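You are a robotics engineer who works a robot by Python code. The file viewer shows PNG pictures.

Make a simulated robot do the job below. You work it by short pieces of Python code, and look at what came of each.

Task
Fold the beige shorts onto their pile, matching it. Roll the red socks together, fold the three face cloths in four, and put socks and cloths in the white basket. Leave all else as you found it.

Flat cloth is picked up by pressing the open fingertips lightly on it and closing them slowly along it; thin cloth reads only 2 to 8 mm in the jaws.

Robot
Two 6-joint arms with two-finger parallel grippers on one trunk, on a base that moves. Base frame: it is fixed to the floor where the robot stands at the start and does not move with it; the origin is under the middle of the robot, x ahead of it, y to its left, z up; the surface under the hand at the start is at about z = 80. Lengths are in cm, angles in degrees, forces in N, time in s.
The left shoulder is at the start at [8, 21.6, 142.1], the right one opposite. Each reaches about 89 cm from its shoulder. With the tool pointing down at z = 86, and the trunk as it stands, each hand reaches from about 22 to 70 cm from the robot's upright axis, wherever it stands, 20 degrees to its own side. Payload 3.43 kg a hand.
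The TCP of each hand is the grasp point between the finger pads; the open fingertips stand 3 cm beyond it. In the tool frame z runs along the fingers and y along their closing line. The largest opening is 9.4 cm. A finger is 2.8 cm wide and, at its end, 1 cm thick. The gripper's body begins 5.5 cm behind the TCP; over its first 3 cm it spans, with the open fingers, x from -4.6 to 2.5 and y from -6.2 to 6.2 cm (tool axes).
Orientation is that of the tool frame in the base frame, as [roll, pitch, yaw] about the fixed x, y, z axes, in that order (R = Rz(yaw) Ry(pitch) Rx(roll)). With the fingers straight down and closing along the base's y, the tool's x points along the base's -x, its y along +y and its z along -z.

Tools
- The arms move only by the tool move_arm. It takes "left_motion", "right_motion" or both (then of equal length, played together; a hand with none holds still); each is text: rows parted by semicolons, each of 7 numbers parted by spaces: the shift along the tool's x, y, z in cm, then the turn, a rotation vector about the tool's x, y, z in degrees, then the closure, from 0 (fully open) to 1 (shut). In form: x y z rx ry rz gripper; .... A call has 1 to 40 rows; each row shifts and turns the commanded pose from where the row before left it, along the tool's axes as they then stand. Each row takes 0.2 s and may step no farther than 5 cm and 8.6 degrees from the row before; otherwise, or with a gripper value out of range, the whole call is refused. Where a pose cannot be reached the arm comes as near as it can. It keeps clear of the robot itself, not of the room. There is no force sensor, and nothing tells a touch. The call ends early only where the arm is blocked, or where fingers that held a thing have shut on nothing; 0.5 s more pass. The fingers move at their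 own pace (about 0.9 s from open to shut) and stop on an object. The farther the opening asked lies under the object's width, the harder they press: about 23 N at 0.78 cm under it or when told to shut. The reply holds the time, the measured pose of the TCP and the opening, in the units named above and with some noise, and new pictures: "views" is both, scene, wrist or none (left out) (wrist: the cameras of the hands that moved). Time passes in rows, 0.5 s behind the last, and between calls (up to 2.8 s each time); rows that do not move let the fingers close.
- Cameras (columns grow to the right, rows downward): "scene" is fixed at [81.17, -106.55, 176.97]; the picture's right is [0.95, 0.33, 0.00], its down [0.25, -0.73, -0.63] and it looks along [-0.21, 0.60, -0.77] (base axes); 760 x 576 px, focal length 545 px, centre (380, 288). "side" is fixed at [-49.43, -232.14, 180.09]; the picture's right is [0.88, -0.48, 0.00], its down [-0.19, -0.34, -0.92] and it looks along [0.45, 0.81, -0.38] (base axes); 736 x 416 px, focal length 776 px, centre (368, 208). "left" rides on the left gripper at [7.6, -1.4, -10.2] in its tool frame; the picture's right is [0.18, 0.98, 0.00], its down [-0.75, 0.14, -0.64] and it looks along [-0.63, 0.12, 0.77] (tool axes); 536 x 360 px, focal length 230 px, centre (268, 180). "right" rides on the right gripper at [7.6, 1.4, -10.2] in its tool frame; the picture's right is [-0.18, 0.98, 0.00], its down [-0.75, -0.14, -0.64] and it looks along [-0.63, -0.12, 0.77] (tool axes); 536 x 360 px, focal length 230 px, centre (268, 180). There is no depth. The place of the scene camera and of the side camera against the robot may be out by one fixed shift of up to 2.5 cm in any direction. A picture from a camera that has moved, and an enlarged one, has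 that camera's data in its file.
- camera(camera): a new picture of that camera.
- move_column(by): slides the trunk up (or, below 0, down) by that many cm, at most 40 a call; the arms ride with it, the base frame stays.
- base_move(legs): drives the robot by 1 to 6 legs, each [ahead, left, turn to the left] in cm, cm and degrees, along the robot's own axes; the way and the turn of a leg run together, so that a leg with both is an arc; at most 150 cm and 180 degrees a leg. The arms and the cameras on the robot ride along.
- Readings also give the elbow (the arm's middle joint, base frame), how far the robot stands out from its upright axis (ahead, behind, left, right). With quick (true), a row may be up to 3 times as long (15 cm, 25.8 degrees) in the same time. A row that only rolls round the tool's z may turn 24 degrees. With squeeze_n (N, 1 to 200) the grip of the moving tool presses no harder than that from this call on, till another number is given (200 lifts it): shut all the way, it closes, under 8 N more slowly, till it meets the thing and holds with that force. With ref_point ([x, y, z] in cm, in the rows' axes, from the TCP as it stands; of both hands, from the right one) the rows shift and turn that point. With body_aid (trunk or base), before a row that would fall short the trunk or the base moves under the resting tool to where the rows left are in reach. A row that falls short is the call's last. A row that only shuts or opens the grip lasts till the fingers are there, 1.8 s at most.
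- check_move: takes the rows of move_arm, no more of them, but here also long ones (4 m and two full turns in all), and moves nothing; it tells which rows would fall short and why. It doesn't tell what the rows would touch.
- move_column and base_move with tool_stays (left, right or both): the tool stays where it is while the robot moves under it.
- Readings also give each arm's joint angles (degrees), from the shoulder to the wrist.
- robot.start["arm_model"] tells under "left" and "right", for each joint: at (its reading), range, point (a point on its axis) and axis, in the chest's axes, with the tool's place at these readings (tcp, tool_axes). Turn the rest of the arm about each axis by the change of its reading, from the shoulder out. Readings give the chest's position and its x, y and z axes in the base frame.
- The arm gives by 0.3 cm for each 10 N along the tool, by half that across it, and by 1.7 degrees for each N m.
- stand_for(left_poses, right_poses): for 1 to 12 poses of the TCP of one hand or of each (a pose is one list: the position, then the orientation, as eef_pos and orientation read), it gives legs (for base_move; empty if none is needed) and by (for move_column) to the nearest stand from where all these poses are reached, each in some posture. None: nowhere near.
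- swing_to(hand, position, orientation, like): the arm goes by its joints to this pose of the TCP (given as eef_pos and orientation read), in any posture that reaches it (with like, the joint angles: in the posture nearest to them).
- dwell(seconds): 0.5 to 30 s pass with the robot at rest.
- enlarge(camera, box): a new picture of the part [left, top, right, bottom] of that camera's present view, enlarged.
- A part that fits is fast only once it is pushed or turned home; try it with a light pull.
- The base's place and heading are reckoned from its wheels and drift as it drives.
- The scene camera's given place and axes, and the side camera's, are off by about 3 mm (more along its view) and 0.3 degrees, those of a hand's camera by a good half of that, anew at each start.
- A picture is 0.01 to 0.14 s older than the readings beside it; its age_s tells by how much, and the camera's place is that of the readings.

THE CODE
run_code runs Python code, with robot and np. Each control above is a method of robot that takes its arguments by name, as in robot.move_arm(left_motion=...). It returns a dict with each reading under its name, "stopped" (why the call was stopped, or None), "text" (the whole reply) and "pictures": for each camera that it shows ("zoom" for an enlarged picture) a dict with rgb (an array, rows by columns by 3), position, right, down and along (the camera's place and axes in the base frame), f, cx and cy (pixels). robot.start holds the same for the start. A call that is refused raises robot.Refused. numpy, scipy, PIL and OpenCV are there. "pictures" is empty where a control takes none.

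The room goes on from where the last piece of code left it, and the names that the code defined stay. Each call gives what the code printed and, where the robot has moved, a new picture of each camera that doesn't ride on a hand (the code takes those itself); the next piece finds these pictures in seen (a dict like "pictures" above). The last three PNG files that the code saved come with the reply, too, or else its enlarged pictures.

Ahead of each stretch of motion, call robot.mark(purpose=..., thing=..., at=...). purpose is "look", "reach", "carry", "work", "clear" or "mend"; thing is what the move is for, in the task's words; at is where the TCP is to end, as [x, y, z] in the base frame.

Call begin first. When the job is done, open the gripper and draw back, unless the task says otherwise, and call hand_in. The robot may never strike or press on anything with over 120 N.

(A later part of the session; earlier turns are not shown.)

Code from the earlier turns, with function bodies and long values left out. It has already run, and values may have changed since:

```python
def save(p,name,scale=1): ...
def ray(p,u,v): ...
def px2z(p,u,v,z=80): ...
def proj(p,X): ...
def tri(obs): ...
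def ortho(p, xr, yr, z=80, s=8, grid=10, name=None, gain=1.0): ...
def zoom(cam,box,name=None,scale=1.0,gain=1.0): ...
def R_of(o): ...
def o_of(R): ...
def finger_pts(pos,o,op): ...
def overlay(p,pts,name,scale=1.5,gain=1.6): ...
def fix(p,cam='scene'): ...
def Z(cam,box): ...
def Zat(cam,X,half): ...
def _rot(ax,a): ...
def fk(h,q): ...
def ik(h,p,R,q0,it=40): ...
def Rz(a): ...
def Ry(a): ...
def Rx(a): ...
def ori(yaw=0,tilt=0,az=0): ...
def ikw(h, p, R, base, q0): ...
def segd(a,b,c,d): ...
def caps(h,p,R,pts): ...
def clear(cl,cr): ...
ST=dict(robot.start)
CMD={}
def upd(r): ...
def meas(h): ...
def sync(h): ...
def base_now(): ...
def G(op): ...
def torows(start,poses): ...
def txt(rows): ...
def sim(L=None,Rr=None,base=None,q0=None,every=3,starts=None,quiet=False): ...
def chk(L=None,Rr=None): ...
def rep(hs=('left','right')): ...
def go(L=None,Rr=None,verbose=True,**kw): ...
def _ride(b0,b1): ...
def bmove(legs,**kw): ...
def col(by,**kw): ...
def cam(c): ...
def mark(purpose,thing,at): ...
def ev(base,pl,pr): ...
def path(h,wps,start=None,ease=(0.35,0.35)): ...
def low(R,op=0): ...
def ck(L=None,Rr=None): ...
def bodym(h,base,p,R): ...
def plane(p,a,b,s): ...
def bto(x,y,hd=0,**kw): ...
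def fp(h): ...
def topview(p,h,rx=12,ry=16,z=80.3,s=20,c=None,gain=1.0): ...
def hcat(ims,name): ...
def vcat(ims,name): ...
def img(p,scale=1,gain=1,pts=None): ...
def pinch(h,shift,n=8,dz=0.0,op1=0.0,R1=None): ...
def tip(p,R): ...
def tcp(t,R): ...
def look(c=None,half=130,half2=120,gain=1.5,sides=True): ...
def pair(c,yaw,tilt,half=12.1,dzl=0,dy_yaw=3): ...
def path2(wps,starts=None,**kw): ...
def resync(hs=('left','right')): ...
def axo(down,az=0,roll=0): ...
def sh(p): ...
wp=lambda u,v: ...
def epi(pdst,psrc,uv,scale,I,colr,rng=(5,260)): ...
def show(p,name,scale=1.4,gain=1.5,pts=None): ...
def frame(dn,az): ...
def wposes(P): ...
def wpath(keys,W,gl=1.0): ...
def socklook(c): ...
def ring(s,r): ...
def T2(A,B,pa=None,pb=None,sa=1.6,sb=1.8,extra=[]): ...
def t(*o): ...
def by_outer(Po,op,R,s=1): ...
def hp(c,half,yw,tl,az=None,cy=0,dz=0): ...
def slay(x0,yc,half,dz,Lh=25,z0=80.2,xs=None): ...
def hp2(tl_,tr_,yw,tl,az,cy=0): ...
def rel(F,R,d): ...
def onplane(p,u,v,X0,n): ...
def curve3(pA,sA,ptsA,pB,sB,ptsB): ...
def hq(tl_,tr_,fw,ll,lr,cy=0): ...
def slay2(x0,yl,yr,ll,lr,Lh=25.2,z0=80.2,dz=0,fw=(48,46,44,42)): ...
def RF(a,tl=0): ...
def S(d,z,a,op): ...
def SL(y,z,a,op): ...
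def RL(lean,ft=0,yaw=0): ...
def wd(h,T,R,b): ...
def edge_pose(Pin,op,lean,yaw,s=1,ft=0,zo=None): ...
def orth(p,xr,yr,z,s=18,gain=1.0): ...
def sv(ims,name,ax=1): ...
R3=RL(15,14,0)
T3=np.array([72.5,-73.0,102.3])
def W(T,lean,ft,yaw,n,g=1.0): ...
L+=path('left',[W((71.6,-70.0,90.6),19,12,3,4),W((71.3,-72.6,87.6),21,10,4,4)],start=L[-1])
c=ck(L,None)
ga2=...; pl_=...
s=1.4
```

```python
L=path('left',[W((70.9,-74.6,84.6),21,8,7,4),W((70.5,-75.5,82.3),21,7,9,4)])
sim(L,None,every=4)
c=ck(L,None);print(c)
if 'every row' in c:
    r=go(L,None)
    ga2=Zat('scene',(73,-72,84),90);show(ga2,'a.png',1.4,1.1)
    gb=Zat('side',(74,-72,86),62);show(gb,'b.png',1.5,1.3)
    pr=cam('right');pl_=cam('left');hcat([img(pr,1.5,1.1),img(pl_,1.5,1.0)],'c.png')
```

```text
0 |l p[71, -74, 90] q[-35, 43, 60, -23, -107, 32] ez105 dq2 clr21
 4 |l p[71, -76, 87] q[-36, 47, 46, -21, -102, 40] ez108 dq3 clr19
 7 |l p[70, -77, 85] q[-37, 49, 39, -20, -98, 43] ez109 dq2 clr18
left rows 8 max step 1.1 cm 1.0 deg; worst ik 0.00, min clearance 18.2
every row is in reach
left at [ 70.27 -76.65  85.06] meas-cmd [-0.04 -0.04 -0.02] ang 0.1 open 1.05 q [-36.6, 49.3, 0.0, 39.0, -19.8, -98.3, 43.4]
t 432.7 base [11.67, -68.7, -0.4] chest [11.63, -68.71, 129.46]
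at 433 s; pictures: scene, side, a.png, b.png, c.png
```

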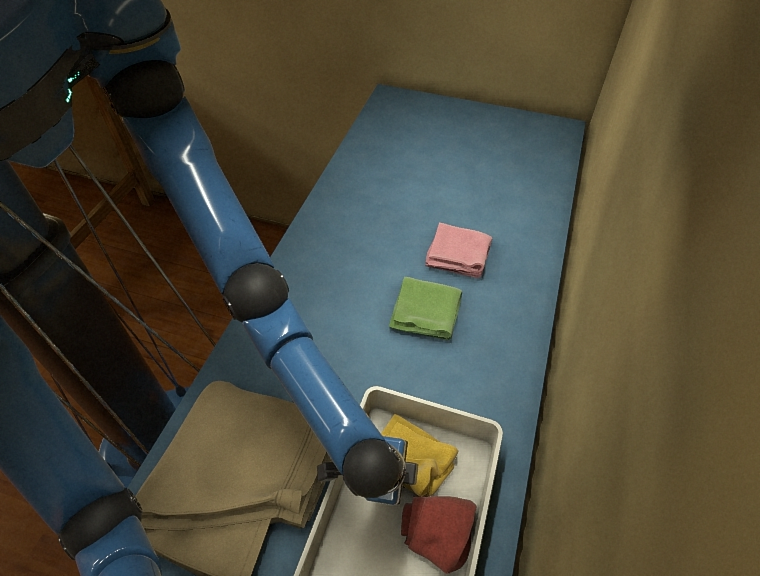

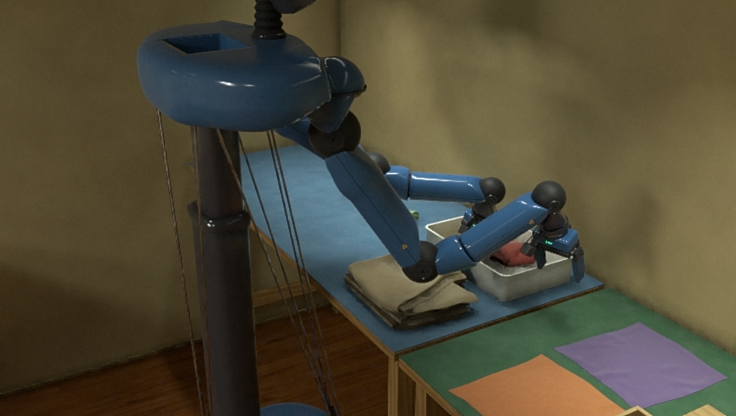

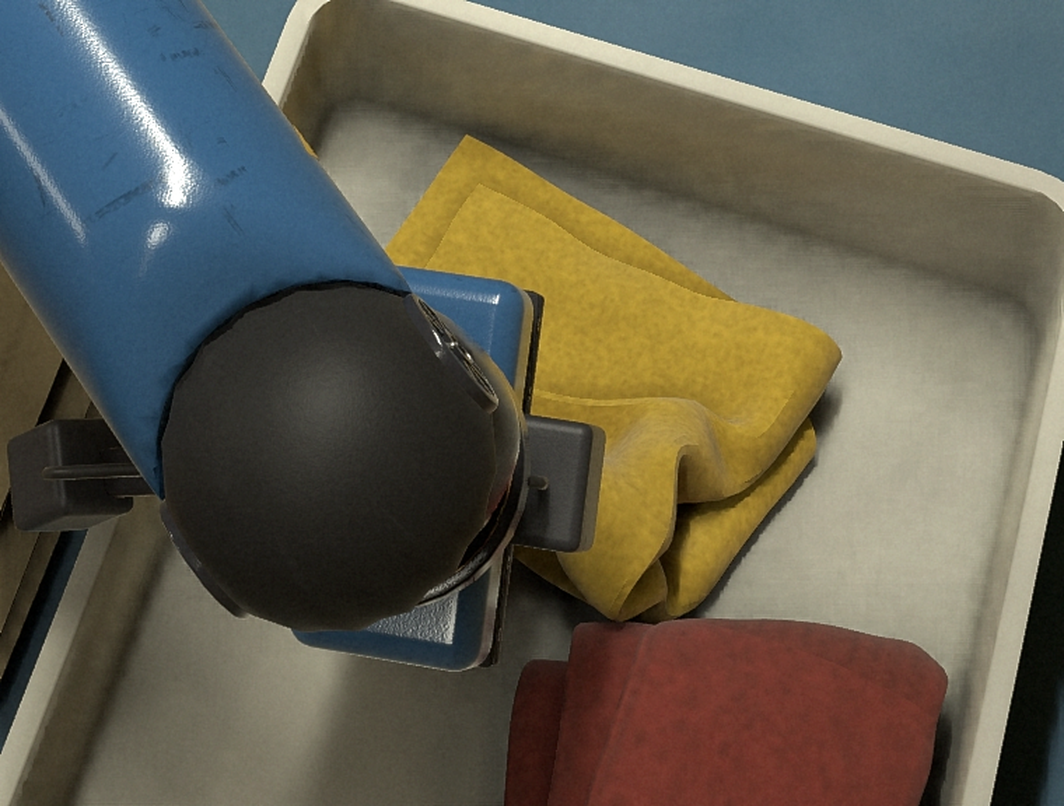

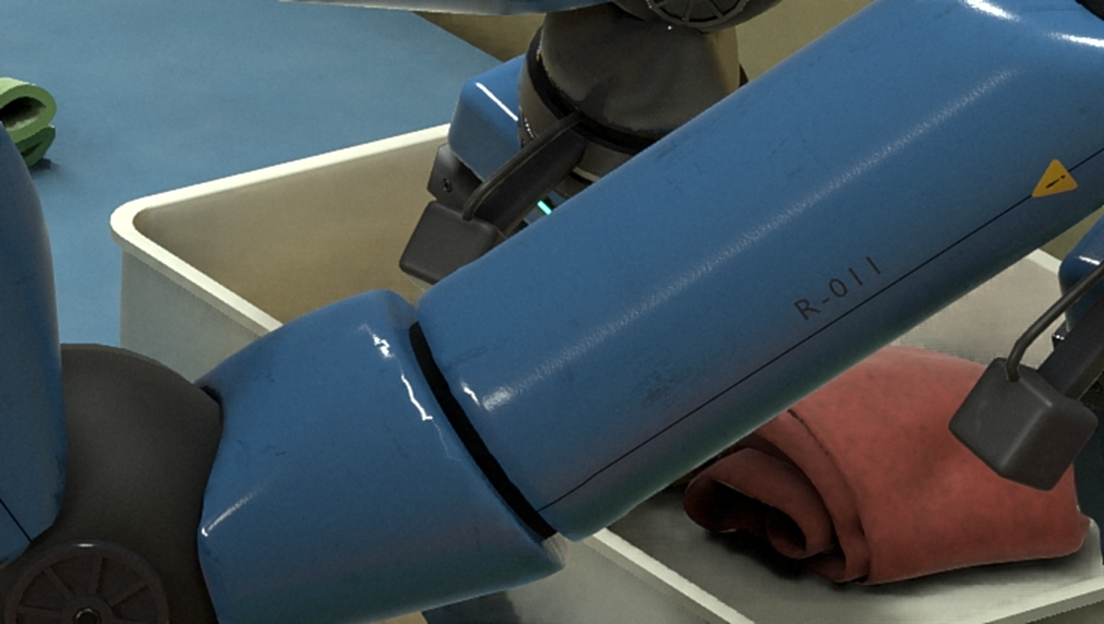

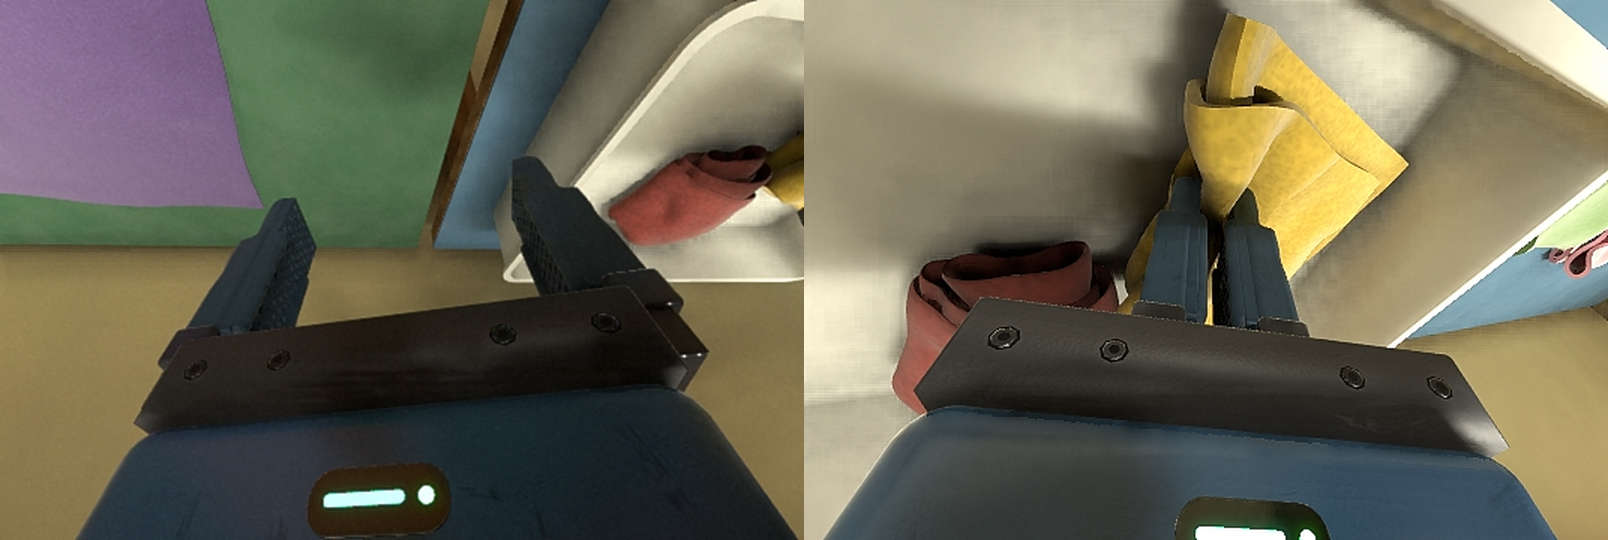

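```python
sv([orth(sh(ga2),(58,88),(-90,-62),82,22,1.1),orth(pl_,(58,88),(-90,-62),82,22,1.0)],'a.png')
print(fp('left').round(1))
```

```text
[[ 71.9 -75.9  82.3]
 [ 72.1 -76.8  81.9]
 [ 69.2 -76.2  81.9]
 [ 69.3 -77.1  81.6]
 [ 71.8 -74.9  82.6]
 [ 71.6 -74.   83. ]
 [ 69.  -75.2  82.3]
 [ 68.9 -74.3  82.7]]
at 433 s; pictures: a.png
```

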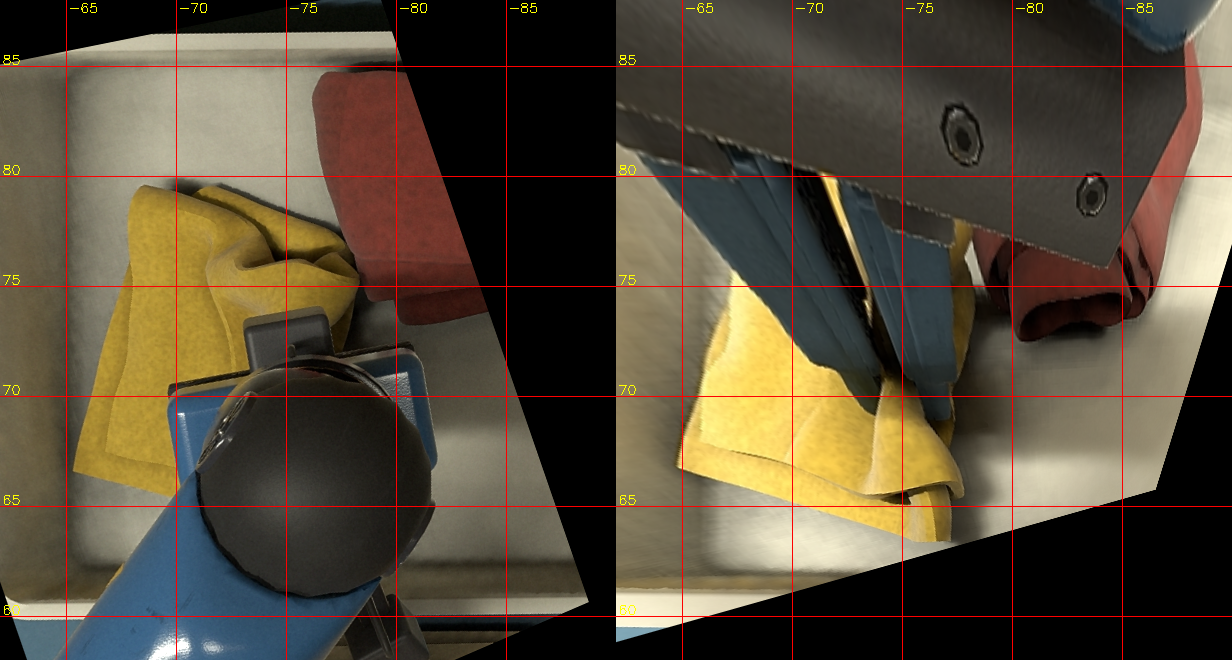

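```python
mark('clear','yellow face cloth',[69.8,-79,85.5])
seq=[((70.2,-75.3,82.45),1.1,20,2,6,1.0),((69.9,-75.5,82.45),1.1,19,-4,5,1.0),((69.9,-75.6,82.45),1.9,18,-6,5,None),((69.9,-75.7,82.5),2.8,16,-7,5,None),((69.9,-75.8,82.55),3.7,14,-7,5,None),((69.9,-75.8,82.6),4.6,12.5,-7,5,None),((69.9,-75.8,82.7),5.2,11.5,-7,5,None)]
L=[]
for Pin_,op,le,yw,ft,gg in seq:
    P=edge_pose(Pin_,op,le,yw,1,ft);L.append((P[0],P[1],gg if gg else P[2]));print(round(P[0][2]-low(P[1],op),2),end=' ')
sim(L,None,every=3)
c=ck(L,None);print(c)
if 'every row' in c:
    r=go(L,None)
    ga2=Zat('scene',(73,-72,84),90);show(ga2,'a.png',1.4,1.1)
    pr=cam('right');pl_=cam('left');hcat([img(pr,1.5,1.1),img(pl_,1.5,1.0)],'c.png')
```

```text
81.71 81.76 81.54 81.43 81.38 81.35 81.42  0 |l p[70, -77, 85] q[-37, 46, 45, -19, -99, 36] ez107 dq7 clr18
 3 |l p[69, -78, 85] q[-37, 43, 52, -17, -99, 28] ez105 dq2 clr19
 6 |l p[69, -79, 85] q[-36, 42, 54, -13, -98, 28] ez105 dq1 clr19
left rows 7 max step 0.4 cm 6.8 deg; worst ik 0.01, min clearance 18.3
every row is in reach
left at [ 69.28 -78.84  85.03] meas-cmd [ 0.02  0.05 -0.08] ang 0.3 open 5.24 q [-36.5, 42.4, 0.0, 53.9, -12.6, -97.9, 27.9]
t 434.5 base [11.66, -68.7, -0.4] chest [11.65, -68.7, 129.46]
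at 435 s; pictures: scene, side, a.png, c.png
```

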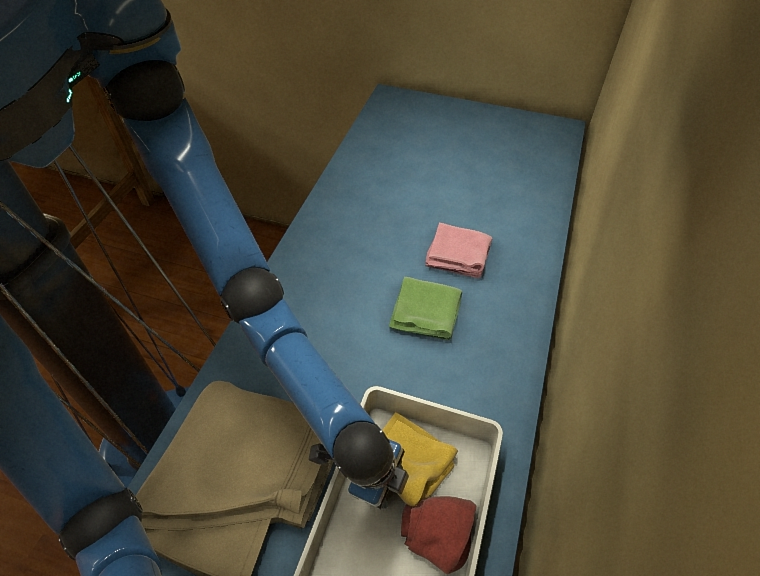

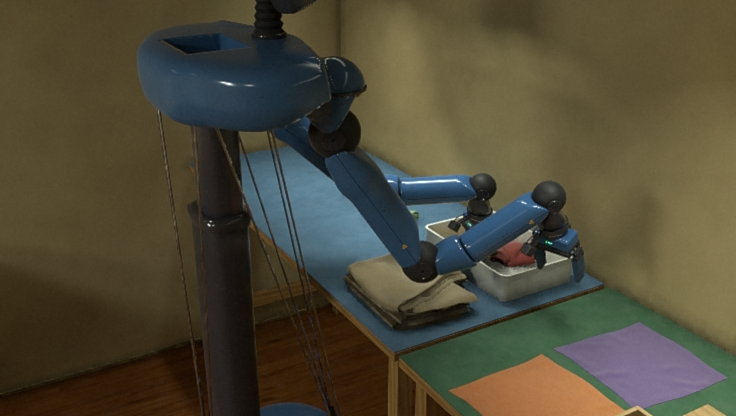

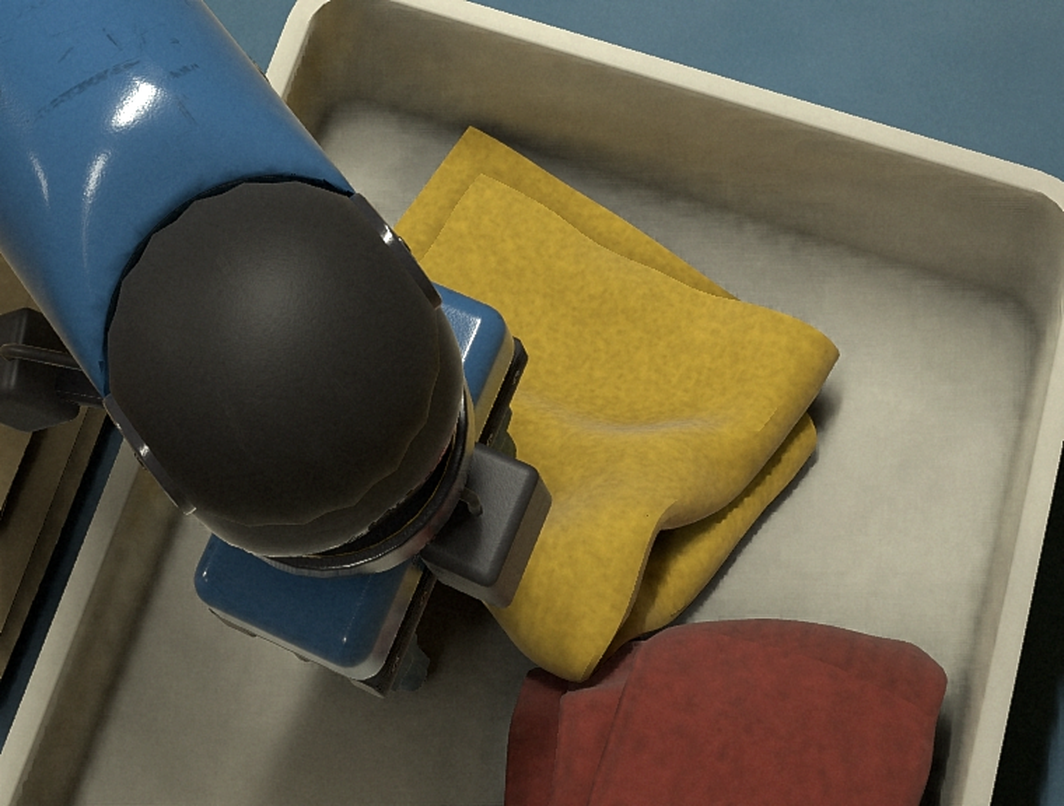

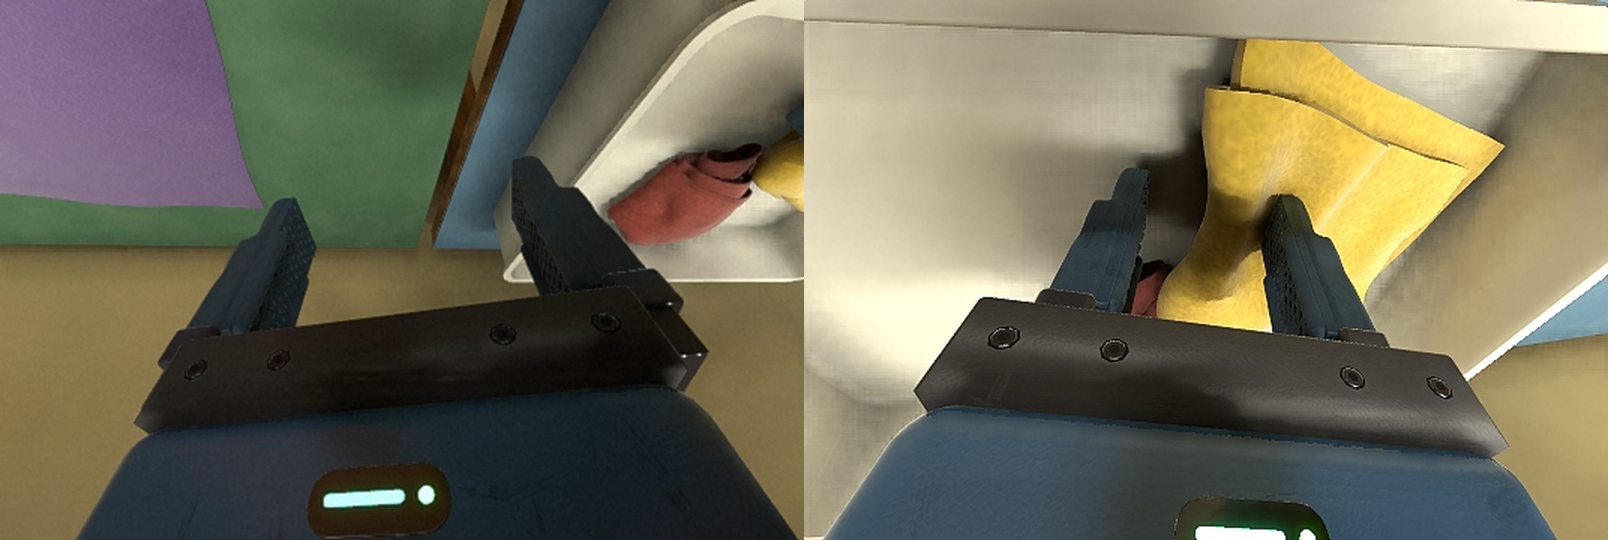

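```python
gg=Zat('scene',(67,-27,82),90)
sv([orth(sh(gg),(54,80),(-50,-6),82,22,1.1)],'a.png')
op=5.3
def W2(T,lean,ft,yaw,n,op): 
    R=RL(lean,ft,yaw);return (tcp(T,R),R,G(op),n)
L=path('left',[W2((70.3,-77.5,87),10,7,-6,3,5.3),W2((73,-70,92.5),4,12,-3,4,5.3),W2((72.5,-52,92),-7,14,0,6,5.4),W2((67,-34.5,88.3),-15,9,2,7,5.4)])
sim(L,None,every=3)
print(ck(L,None))
```

```text
0 |l p[69, -79, 86] q[-36, 42, 58, -13, -100, 27] ez105 dq4 clr20
 3 |l p[70, -77, 92] q[-34, 41, 69, -12, -106, 25] ez104 dq5 clr23
 6 |l p[72, -70, 95] q[-26, 37, 83, -9, -110, 19] ez103 dq5 clr28
 9 |l p[72, -61, 95] q[-15, 30, 95, -2, -112, 13] ez100 dq4 clr30
12 |l p[72, -52, 95] q[-2, 26, 100, 7, -112, 7] ez99 dq4 clr30
15 |l p[70, -43, 93] q[11, 24, 101, 13, -114, -2] ez98 dq4 clr30
18 |l p[67, -35, 91] q[22, 23, 98, 18, -115, -10] ez98 dq3 ERR0.4 clr30
19 |l p[67, -34, 91] q[24, 24, 97, 19, -115, -11] ez98 dq2 ERR0.7 clr30
left rows 20 max step 3.4 cm 2.0 deg; worst ik 0.74, min clearance 19.8
left hand would fall short: row 20 (row 20: joint 5 at its end (1 is at the shoulder); short by 0.7 cm and 1.0 degrees; the last pose is in reach with the trunk moved by 5.0 cm; with body_aid the robot looks for a place from which the rows are in reach)
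at 435 s; pictures: scene, side, a.png
```

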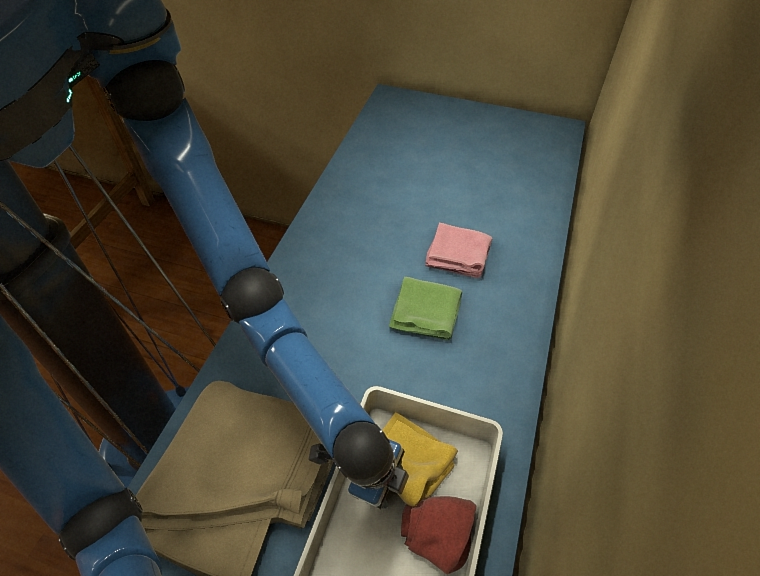

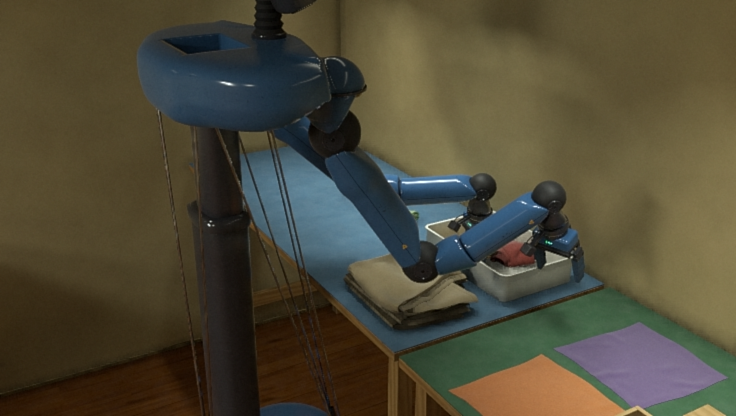

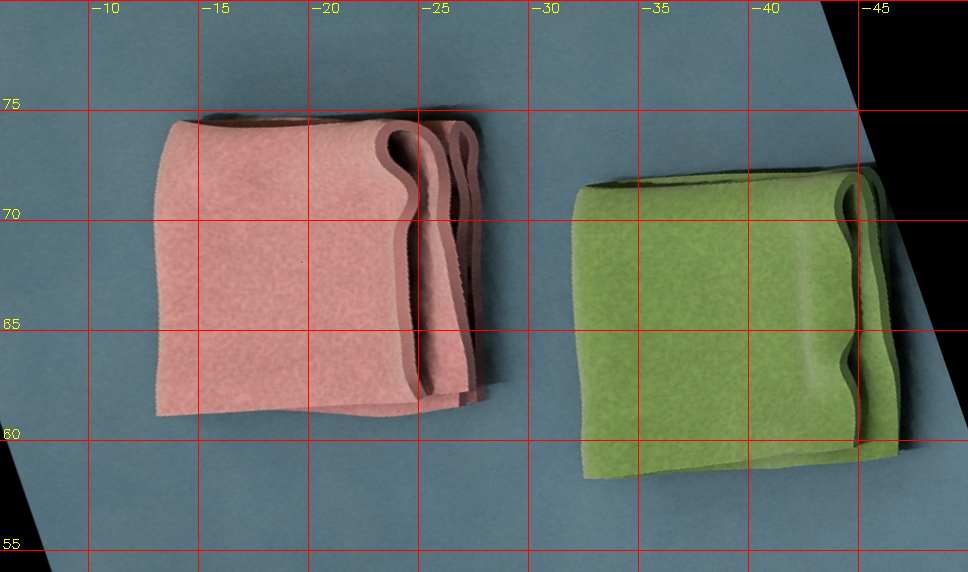

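```python
L=path('left',[W2((70.3,-77.8,87),10,7,-6,3,5.3),W2((73,-70,92.5),4,12,-3,4,5.3),W2((72.5,-52,92),-7,14,0,6,5.4),W2((67,-35,87.6),-15,11,2,7,5.4)])
sim(L,None,every=19)
c=ck(L,None);print(c)
if 'every row' in c:
    mark('reach','green face cloth',L[-1][0].round(1).tolist())
    r=go(L,None)
    ga2=Zat('scene',(73,-74,83),100);show(ga2,'a.png',1.4,1.1)
    gb=Zat('side',(66,-36,84),62);show(gb,'b.png',1.5,1.3)
    pl_=cam('left');show(pl_,'c.png',1.7,1.1)
```

```text
0 |l p[69, -79, 86] q[-36, 42, 57, -13, -99, 28] ez105 dq3 clr20
19 |l p[66, -34, 90] q[23, 22, 98, 19, -114, -11] ez97 dq2 clr30
left rows 20 max step 3.3 cm 2.0 deg; worst ik 0.00, min clearance 19.8
every row is in reach
left at [ 66.4  -34.22  90.3 ] meas-cmd [-0.    0.04 -0.14] ang 0.2 open 5.22 q [23.4, 21.7, 0.0, 98.2, 19.5, -113.4, -10.6]
t 439.1 base [11.67, -68.7, -0.4] chest [11.65, -68.71, 129.46]
at 439 s; pictures: scene, side, a.png, b.png, c.png
```

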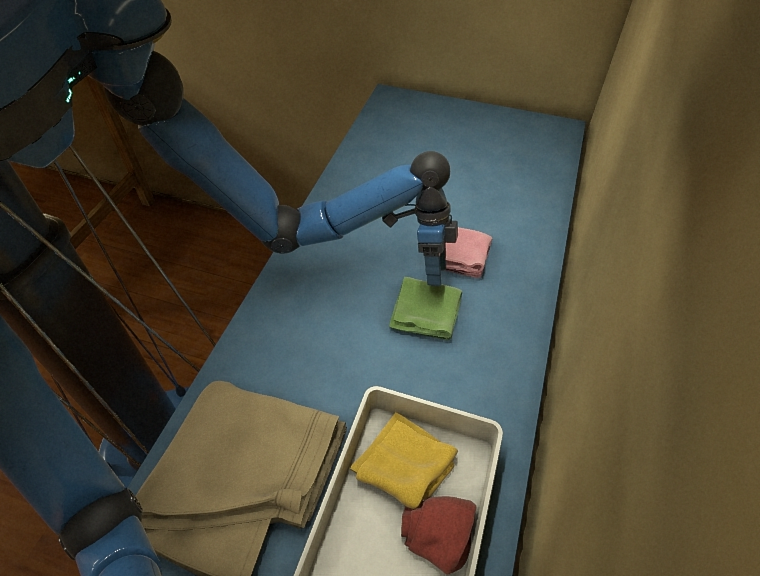

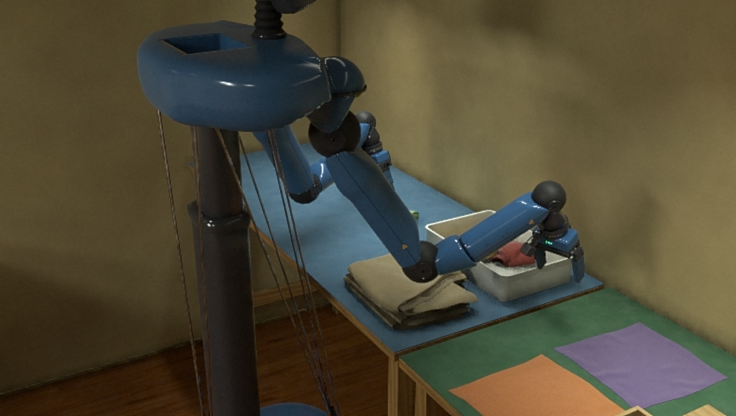

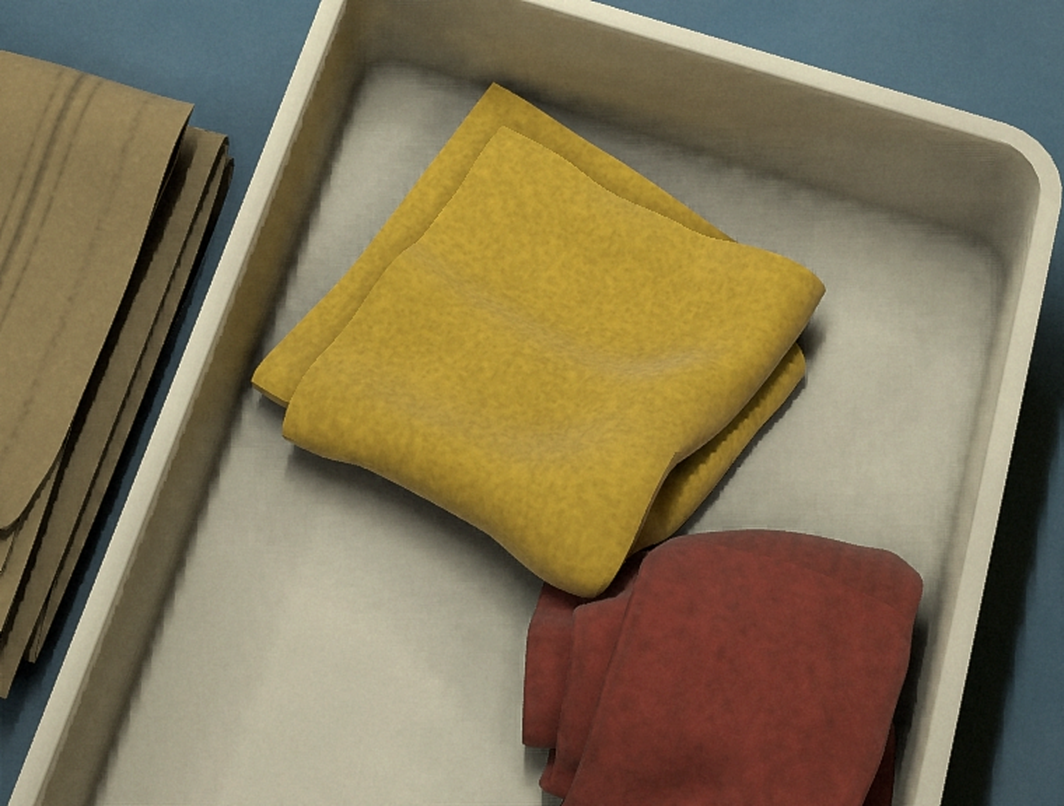

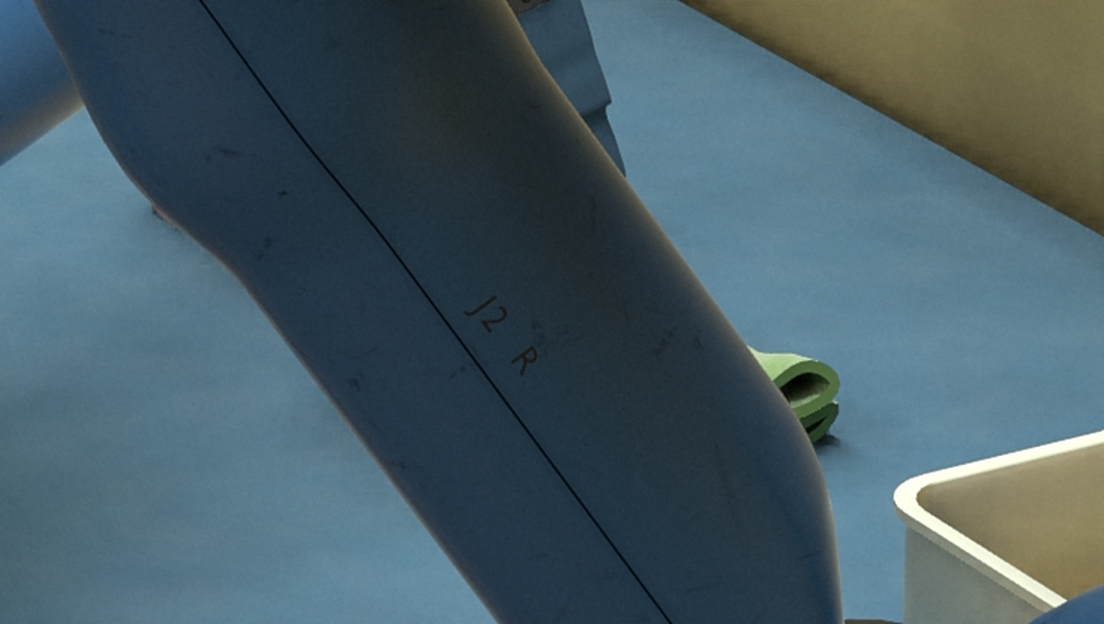

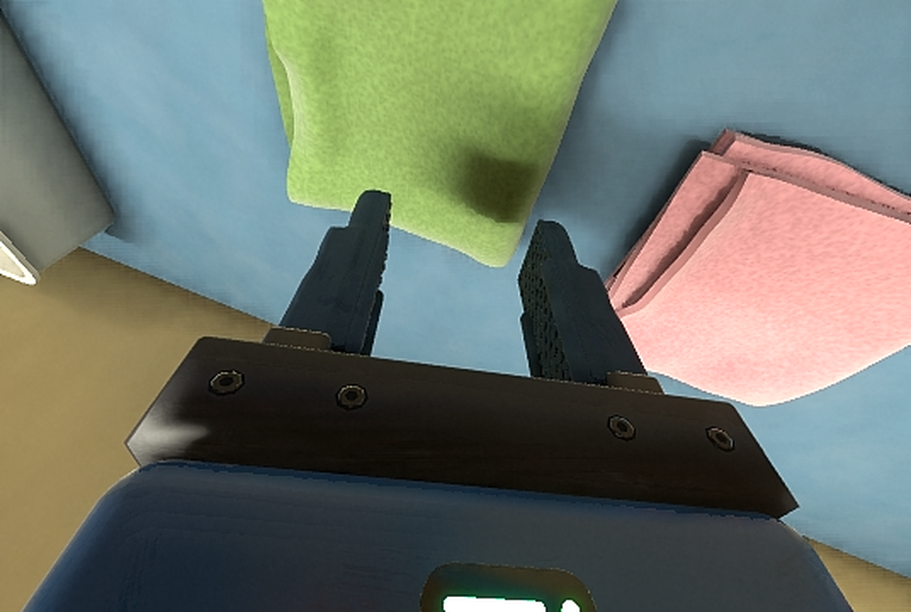

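```python
s=1.7
for nm,(u,v) in {'fold near':(617,3),'fold':(575,100),'fold2':(545,180),'fold far':(512,258),'far edge':(400,228),'far free':(290,200),'pink free near':(727,130),'pink free':(660,215)}.items():
    print(nm,[np.round(px2z(pl_,u/s,v/s,z)[:2],1).tolist() for z in (80.5,81.5,82.5)])
print(pl_['position'])
```

```text
fold near [[59.8, -32.5], [59.6, -32.5], [59.4, -32.6]]
fold [[63.2, -32.4], [62.9, -32.5], [62.5, -32.6]]
fold2 [[67.1, -32.2], [66.6, -32.3], [66.0, -32.3]]
fold far [[72.7, -32.0], [71.8, -32.1], [71.0, -32.2]]
far edge [[73.7, -39.3], [72.8, -39.0], [71.9, -38.7]]
far free [[74.9, -47.1], [73.9, -46.3], [72.9, -45.6]]
pink free near [[62.3, -26.3], [62.0, -26.7], [61.7, -27.1]]
pink free [[66.7, -26.3], [66.2, -26.7], [65.7, -27.1]]
[ 56.86 -33.65  99.01]
at 439 s; pictures: none, as the robot has not moved
```

```python
def edge_grasp(Pxy,yaw,s,ft=0,k=1.0,z0=80.0,leans=None):
    Pin=np.array([Pxy[0],Pxy[1],z0+1.75])
    sg=s
    P0=edge_pose(Pin,5.4,sg*15,yaw,s,ft)
    cl=[]
    le_=leans or [15.5,17,18.7,20.7,22.5,24.5,26,27]
    for op,le,dz in zip([4.9,4.4,3.9,3.4,3.0,2.5,2.0,1.5],le_,[-.1,-.1,-.1,-.1,-.1,-.15,-.25,-.3]):
        P=edge_pose(Pin+np.array([0,0,dz]),op,sg*le,yaw,s,ft);cl.append(P)
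    cl+=[(cl[-1][0],cl[-1][1],G(0.7)),(cl[-1][0]+np.array([0,0,0.05]),cl[-1][1],1.0)]
    return P0,cl
P0,cl=edge_grasp((65.9,-36.65),2,-1,1)
print([round(P[0][2]-low(P[1],(1-P[2])*9.4),2) for P in [P0]+cl])
Rm=RL(-15,4.5,2)
L=path('left',[(P0[0]+np.array([0.1,0,2.3]),Rm,P0[2],3),(P0[0],P0[1],P0[2],4)])
sim(L+cl,None,every=3)
c=ck(L+cl,None);print(c)
if 'every row' in c:
    mark('reach','green face cloth',P0[0].round(1).tolist())
    r=go(L+cl,None)
    ga2=Zat('scene',(66,-37,83),64);show(ga2,'a.png',1.4,1.2)
    pl_=cam('left');show(pl_,'c.png',1.7,1.1)
```

```text
[np.float64(80.14), np.float64(80.12), np.float64(80.13), np.float64(80.14), np.float64(80.16), np.float64(80.19), np.float64(80.23), np.float64(80.27), np.float64(80.4), np.float64(80.58), np.float64(80.79)]
 0 |l p[66, -34, 89] q[24, 22, 96, 19, -114, -12] ez97 dq2 clr30
 3 |l p[66, -33, 85] q[24, 23, 88, 16, -112, -15] ez98 dq2 clr30
 6 |l p[66, -33, 84] q[23, 24, 84, 15, -111, -16] ez98 dq1 clr30
 9 |l p[66, -34, 84] q[24, 24, 83, 19, -111, -15] ez98 dq2 clr30
12 |l p[66, -34, 84] q[26, 25, 80, 25, -112, -15] ez98 dq2 clr30
15 |l p[66, -35, 84] q[26, 25, 79, 27, -112, -15] ez98 dq0 clr30
16 |l p[66, -35, 84] q[26, 25, 79, 27, -112, -15] ez98 dq0 clr30
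left rows 17 max step 1.8 cm 2.2 deg; worst ik 0.01, min clearance 30.1
every row is in reach
left at [ 65.76 -34.59  83.77] meas-cmd [-0.02  0.03 -0.06] ang 0.3 open 1.5 q [26.2, 24.8, 0.0, 78.9, 27.0, -111.9, -15.3]
t 443.7 base [11.67, -68.7, -0.4] chest [11.62, -68.7, 129.46]
at 444 s; pictures: scene, side, a.png, c.png
```

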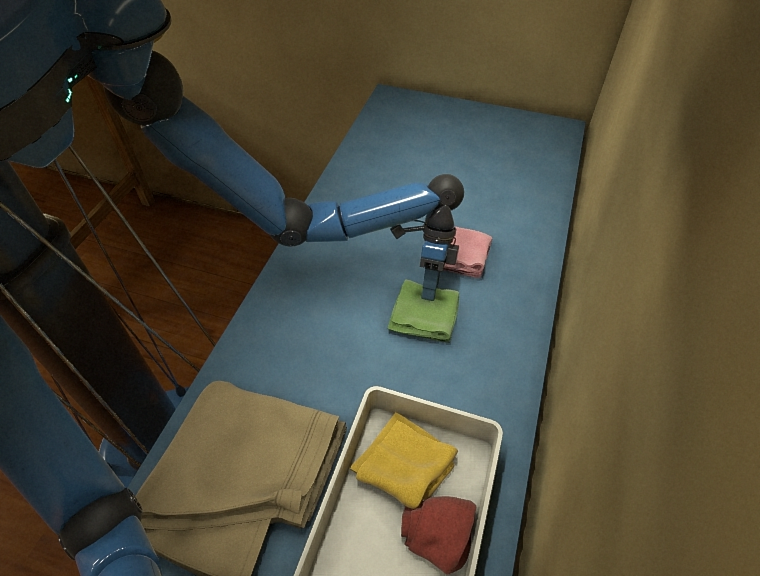

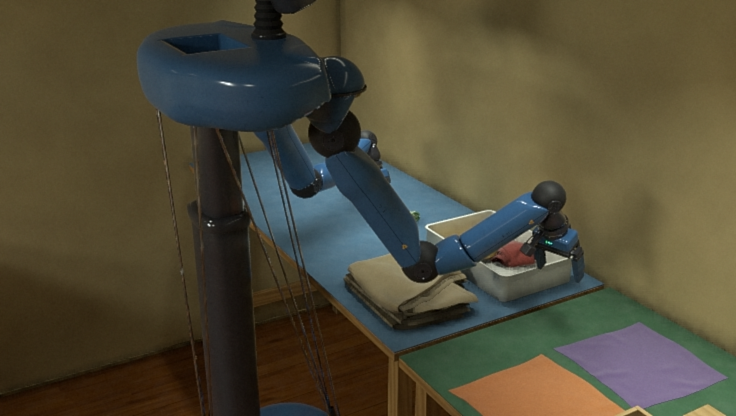

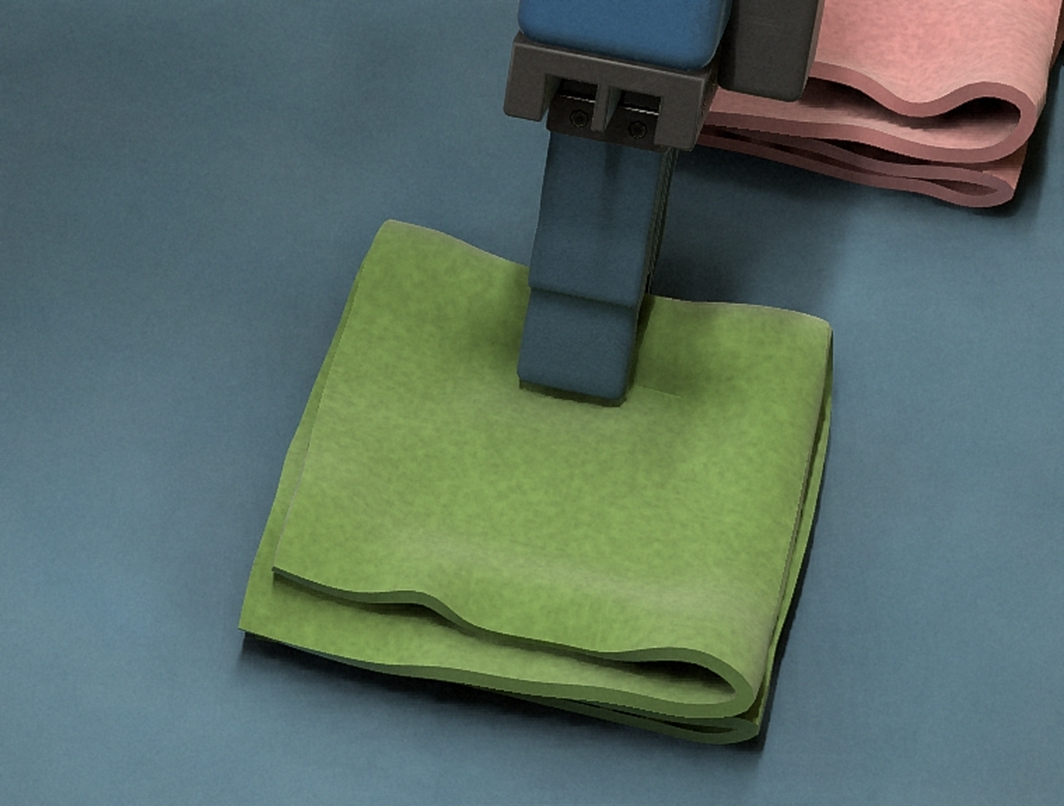

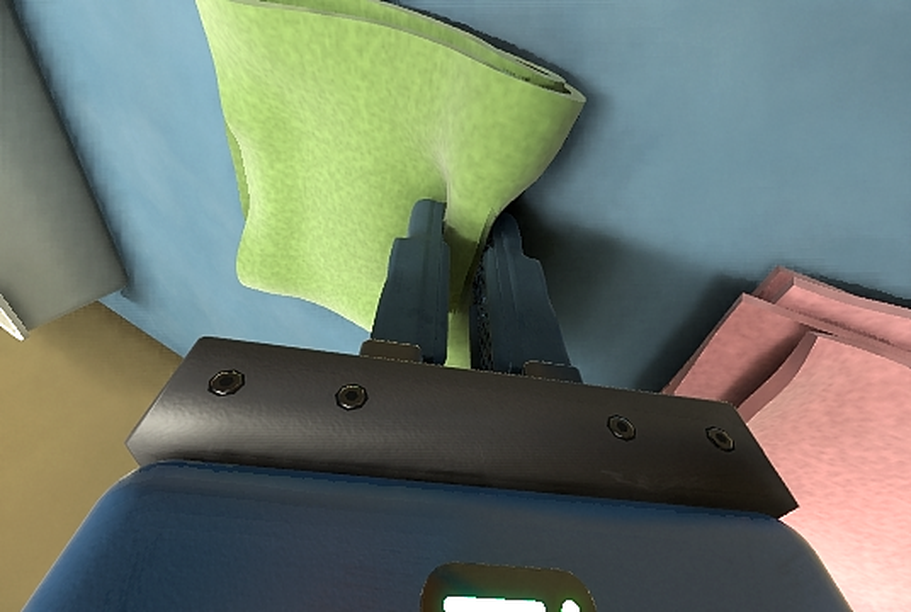

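```python
L=path('left',[W((67.3,-37.5,86.5),-25,9,0,4),W((73,-42.5,96),-22,18,-4,5),W((76.5,-55.5,102.5),-22,19,-8,5),W((75,-77,102),-24,10,-7,7),W((72,-91.5,99),-27,3,-3,8)],ease=(0.35,0.2))
sim(L,None,every=2)
c=ck(L,None);print(c)
```

```text
0 |l p[66, -35, 85] q[26, 24, 82, 27, -112, -14] ez98 dq3 clr30
 2 |l p[66, -36, 88] q[25, 23, 88, 29, -113, -12] ez98 dq3 clr30
 4 |l p[68, -37, 91] q[23, 24, 94, 29, -114, -8] ez98 dq2 clr30
 6 |l p[70, -39, 95] q[20, 27, 96, 30, -115, -5] ez99 dq2 clr30
 8 |l p[72, -41, 99] q[17, 30, 98, 29, -115, -1] ez100 dq2 clr30
 9 |l p[73, -43, 100] q[14, 32, 98, 29, -115, 1] ez101 dq2 ERR0.3 clr30
10 |l p[74, -46, 102] q[11, 34, 98, 29, -115, 3] ez102 dq3 ERR0.8 clr30
11 |l p[75, -48, 104] q[8, 36, 98, 28, -115, 6] ez102 dq3 ERR1.0 clr30
12 |l p[75, -51, 105] q[5, 38, 97, 27, -115, 8] ez103 dq3 ERR0.9 clr30
13 |l p[76, -54, 105] q[2, 38, 97, 26, -115, 10] ez103 dq3 ERR0.5 clr30
14 |l p[76, -57, 105] q[-2, 39, 96, 26, -115, 13] ez104 dq3 clr30
16 |l p[75, -64, 105] q[-9, 40, 93, 24, -114, 18] ez104 dq4 clr30
18 |l p[75, -70, 105] q[-15, 43, 88, 22, -112, 23] ez105 dq3 clr29
20 |l p[75, -76, 105] q[-20, 46, 82, 22, -110, 27] ez107 dq3 clr29
22 |l p[74, -80, 104] q[-25, 48, 76, 21, -106, 30] ez108 dq3 clr26
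24 |l p[73, -85, 103] q[-29, 49, 71, 21, -102, 33] ez109 dq3 clr21
26 |l p[72, -88, 102] q[-31, 51, 65, 21, -99, 35] ez110 dq3 clr18
28 |l p[72, -90, 102] q[-33, 53, 61, 22, -96, 37] ez110 dq2 clr16
left rows 29 max step 3.3 cm 1.9 deg; worst ik 1.03, min clearance 16.0
left hand would fall short: row 11 (row 11: joint 5 at its end (1 is at the shoulder); short by 1.1 cm and 1.0 degrees; another posture of the arm reaches the last pose; with body_aid the robot looks for a place from which the rows are in reach)
at 444 s; pictures: scene, side
```

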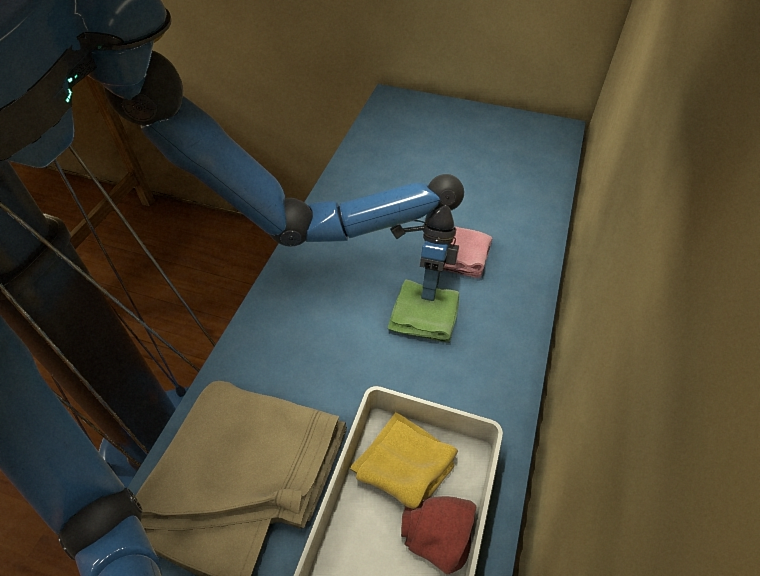

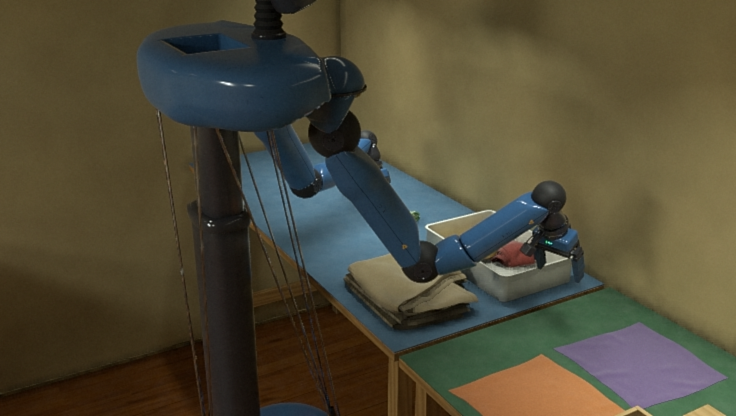

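```python
L=path('left',[W((67.3,-37.5,86.5),-25,9,2,4),W((73.8,-42.5,96),-22,18,2,5),W((78,-55.5,102.6),-22,18,0,5),W((75.5,-77,102),-24,9,-3,7),W((72,-91.5,99),-27,2,-2,8)],ease=(0.35,0.2))
sim(L,None,every=6)
c=ck(L,None);print(c)
if 'every row' in c:
    mark('carry','green face cloth',[69.3,-88,85])
    r=go(L,None)
    ga2=Zat('scene',(72,-86,92),130);show(ga2,'a.png',1.4,1.1)
    gb=Zat('side',(72,-90,92),62);show(gb,'b.png',1.5,1.3)
    pr=cam('right');pl_=cam('left');hcat([img(pr,1.5,1.1),img(pl_,1.5,1.0)],'c.png')
```

```text
0 |l p[66, -35, 85] q[26, 24, 82, 28, -112, -14] ez98 dq3 clr30
 6 |l p[70, -39, 95] q[20, 26, 97, 29, -113, -1] ez99 dq3 clr30
12 |l p[77, -52, 105] q[4, 38, 96, 24, -114, 14] ez103 dq3 clr30
18 |l p[76, -70, 105] q[-16, 44, 86, 21, -111, 27] ez106 dq3 clr29
24 |l p[73, -85, 103] q[-29, 50, 70, 20, -102, 35] ez109 dq3 clr21
28 |l p[72, -90, 102] q[-33, 53, 61, 22, -97, 37] ez111 dq2 clr16
left rows 29 max step 3.4 cm 2.1 deg; worst ik 0.00, min clearance 16.0
every row is in reach
left at [ 72.01 -90.11 101.49] meas-cmd [ 0.07  0.03 -0.18] ang 0.1 open 1.46 q [-32.6, 52.9, 0.0, 60.6, 21.8, -96.5, 37.3]
t 450.0 base [11.67, -68.7, -0.4] chest [11.67, -68.71, 129.46]
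at 452 s; pictures: scene, side, a.png, b.png, c.png
```

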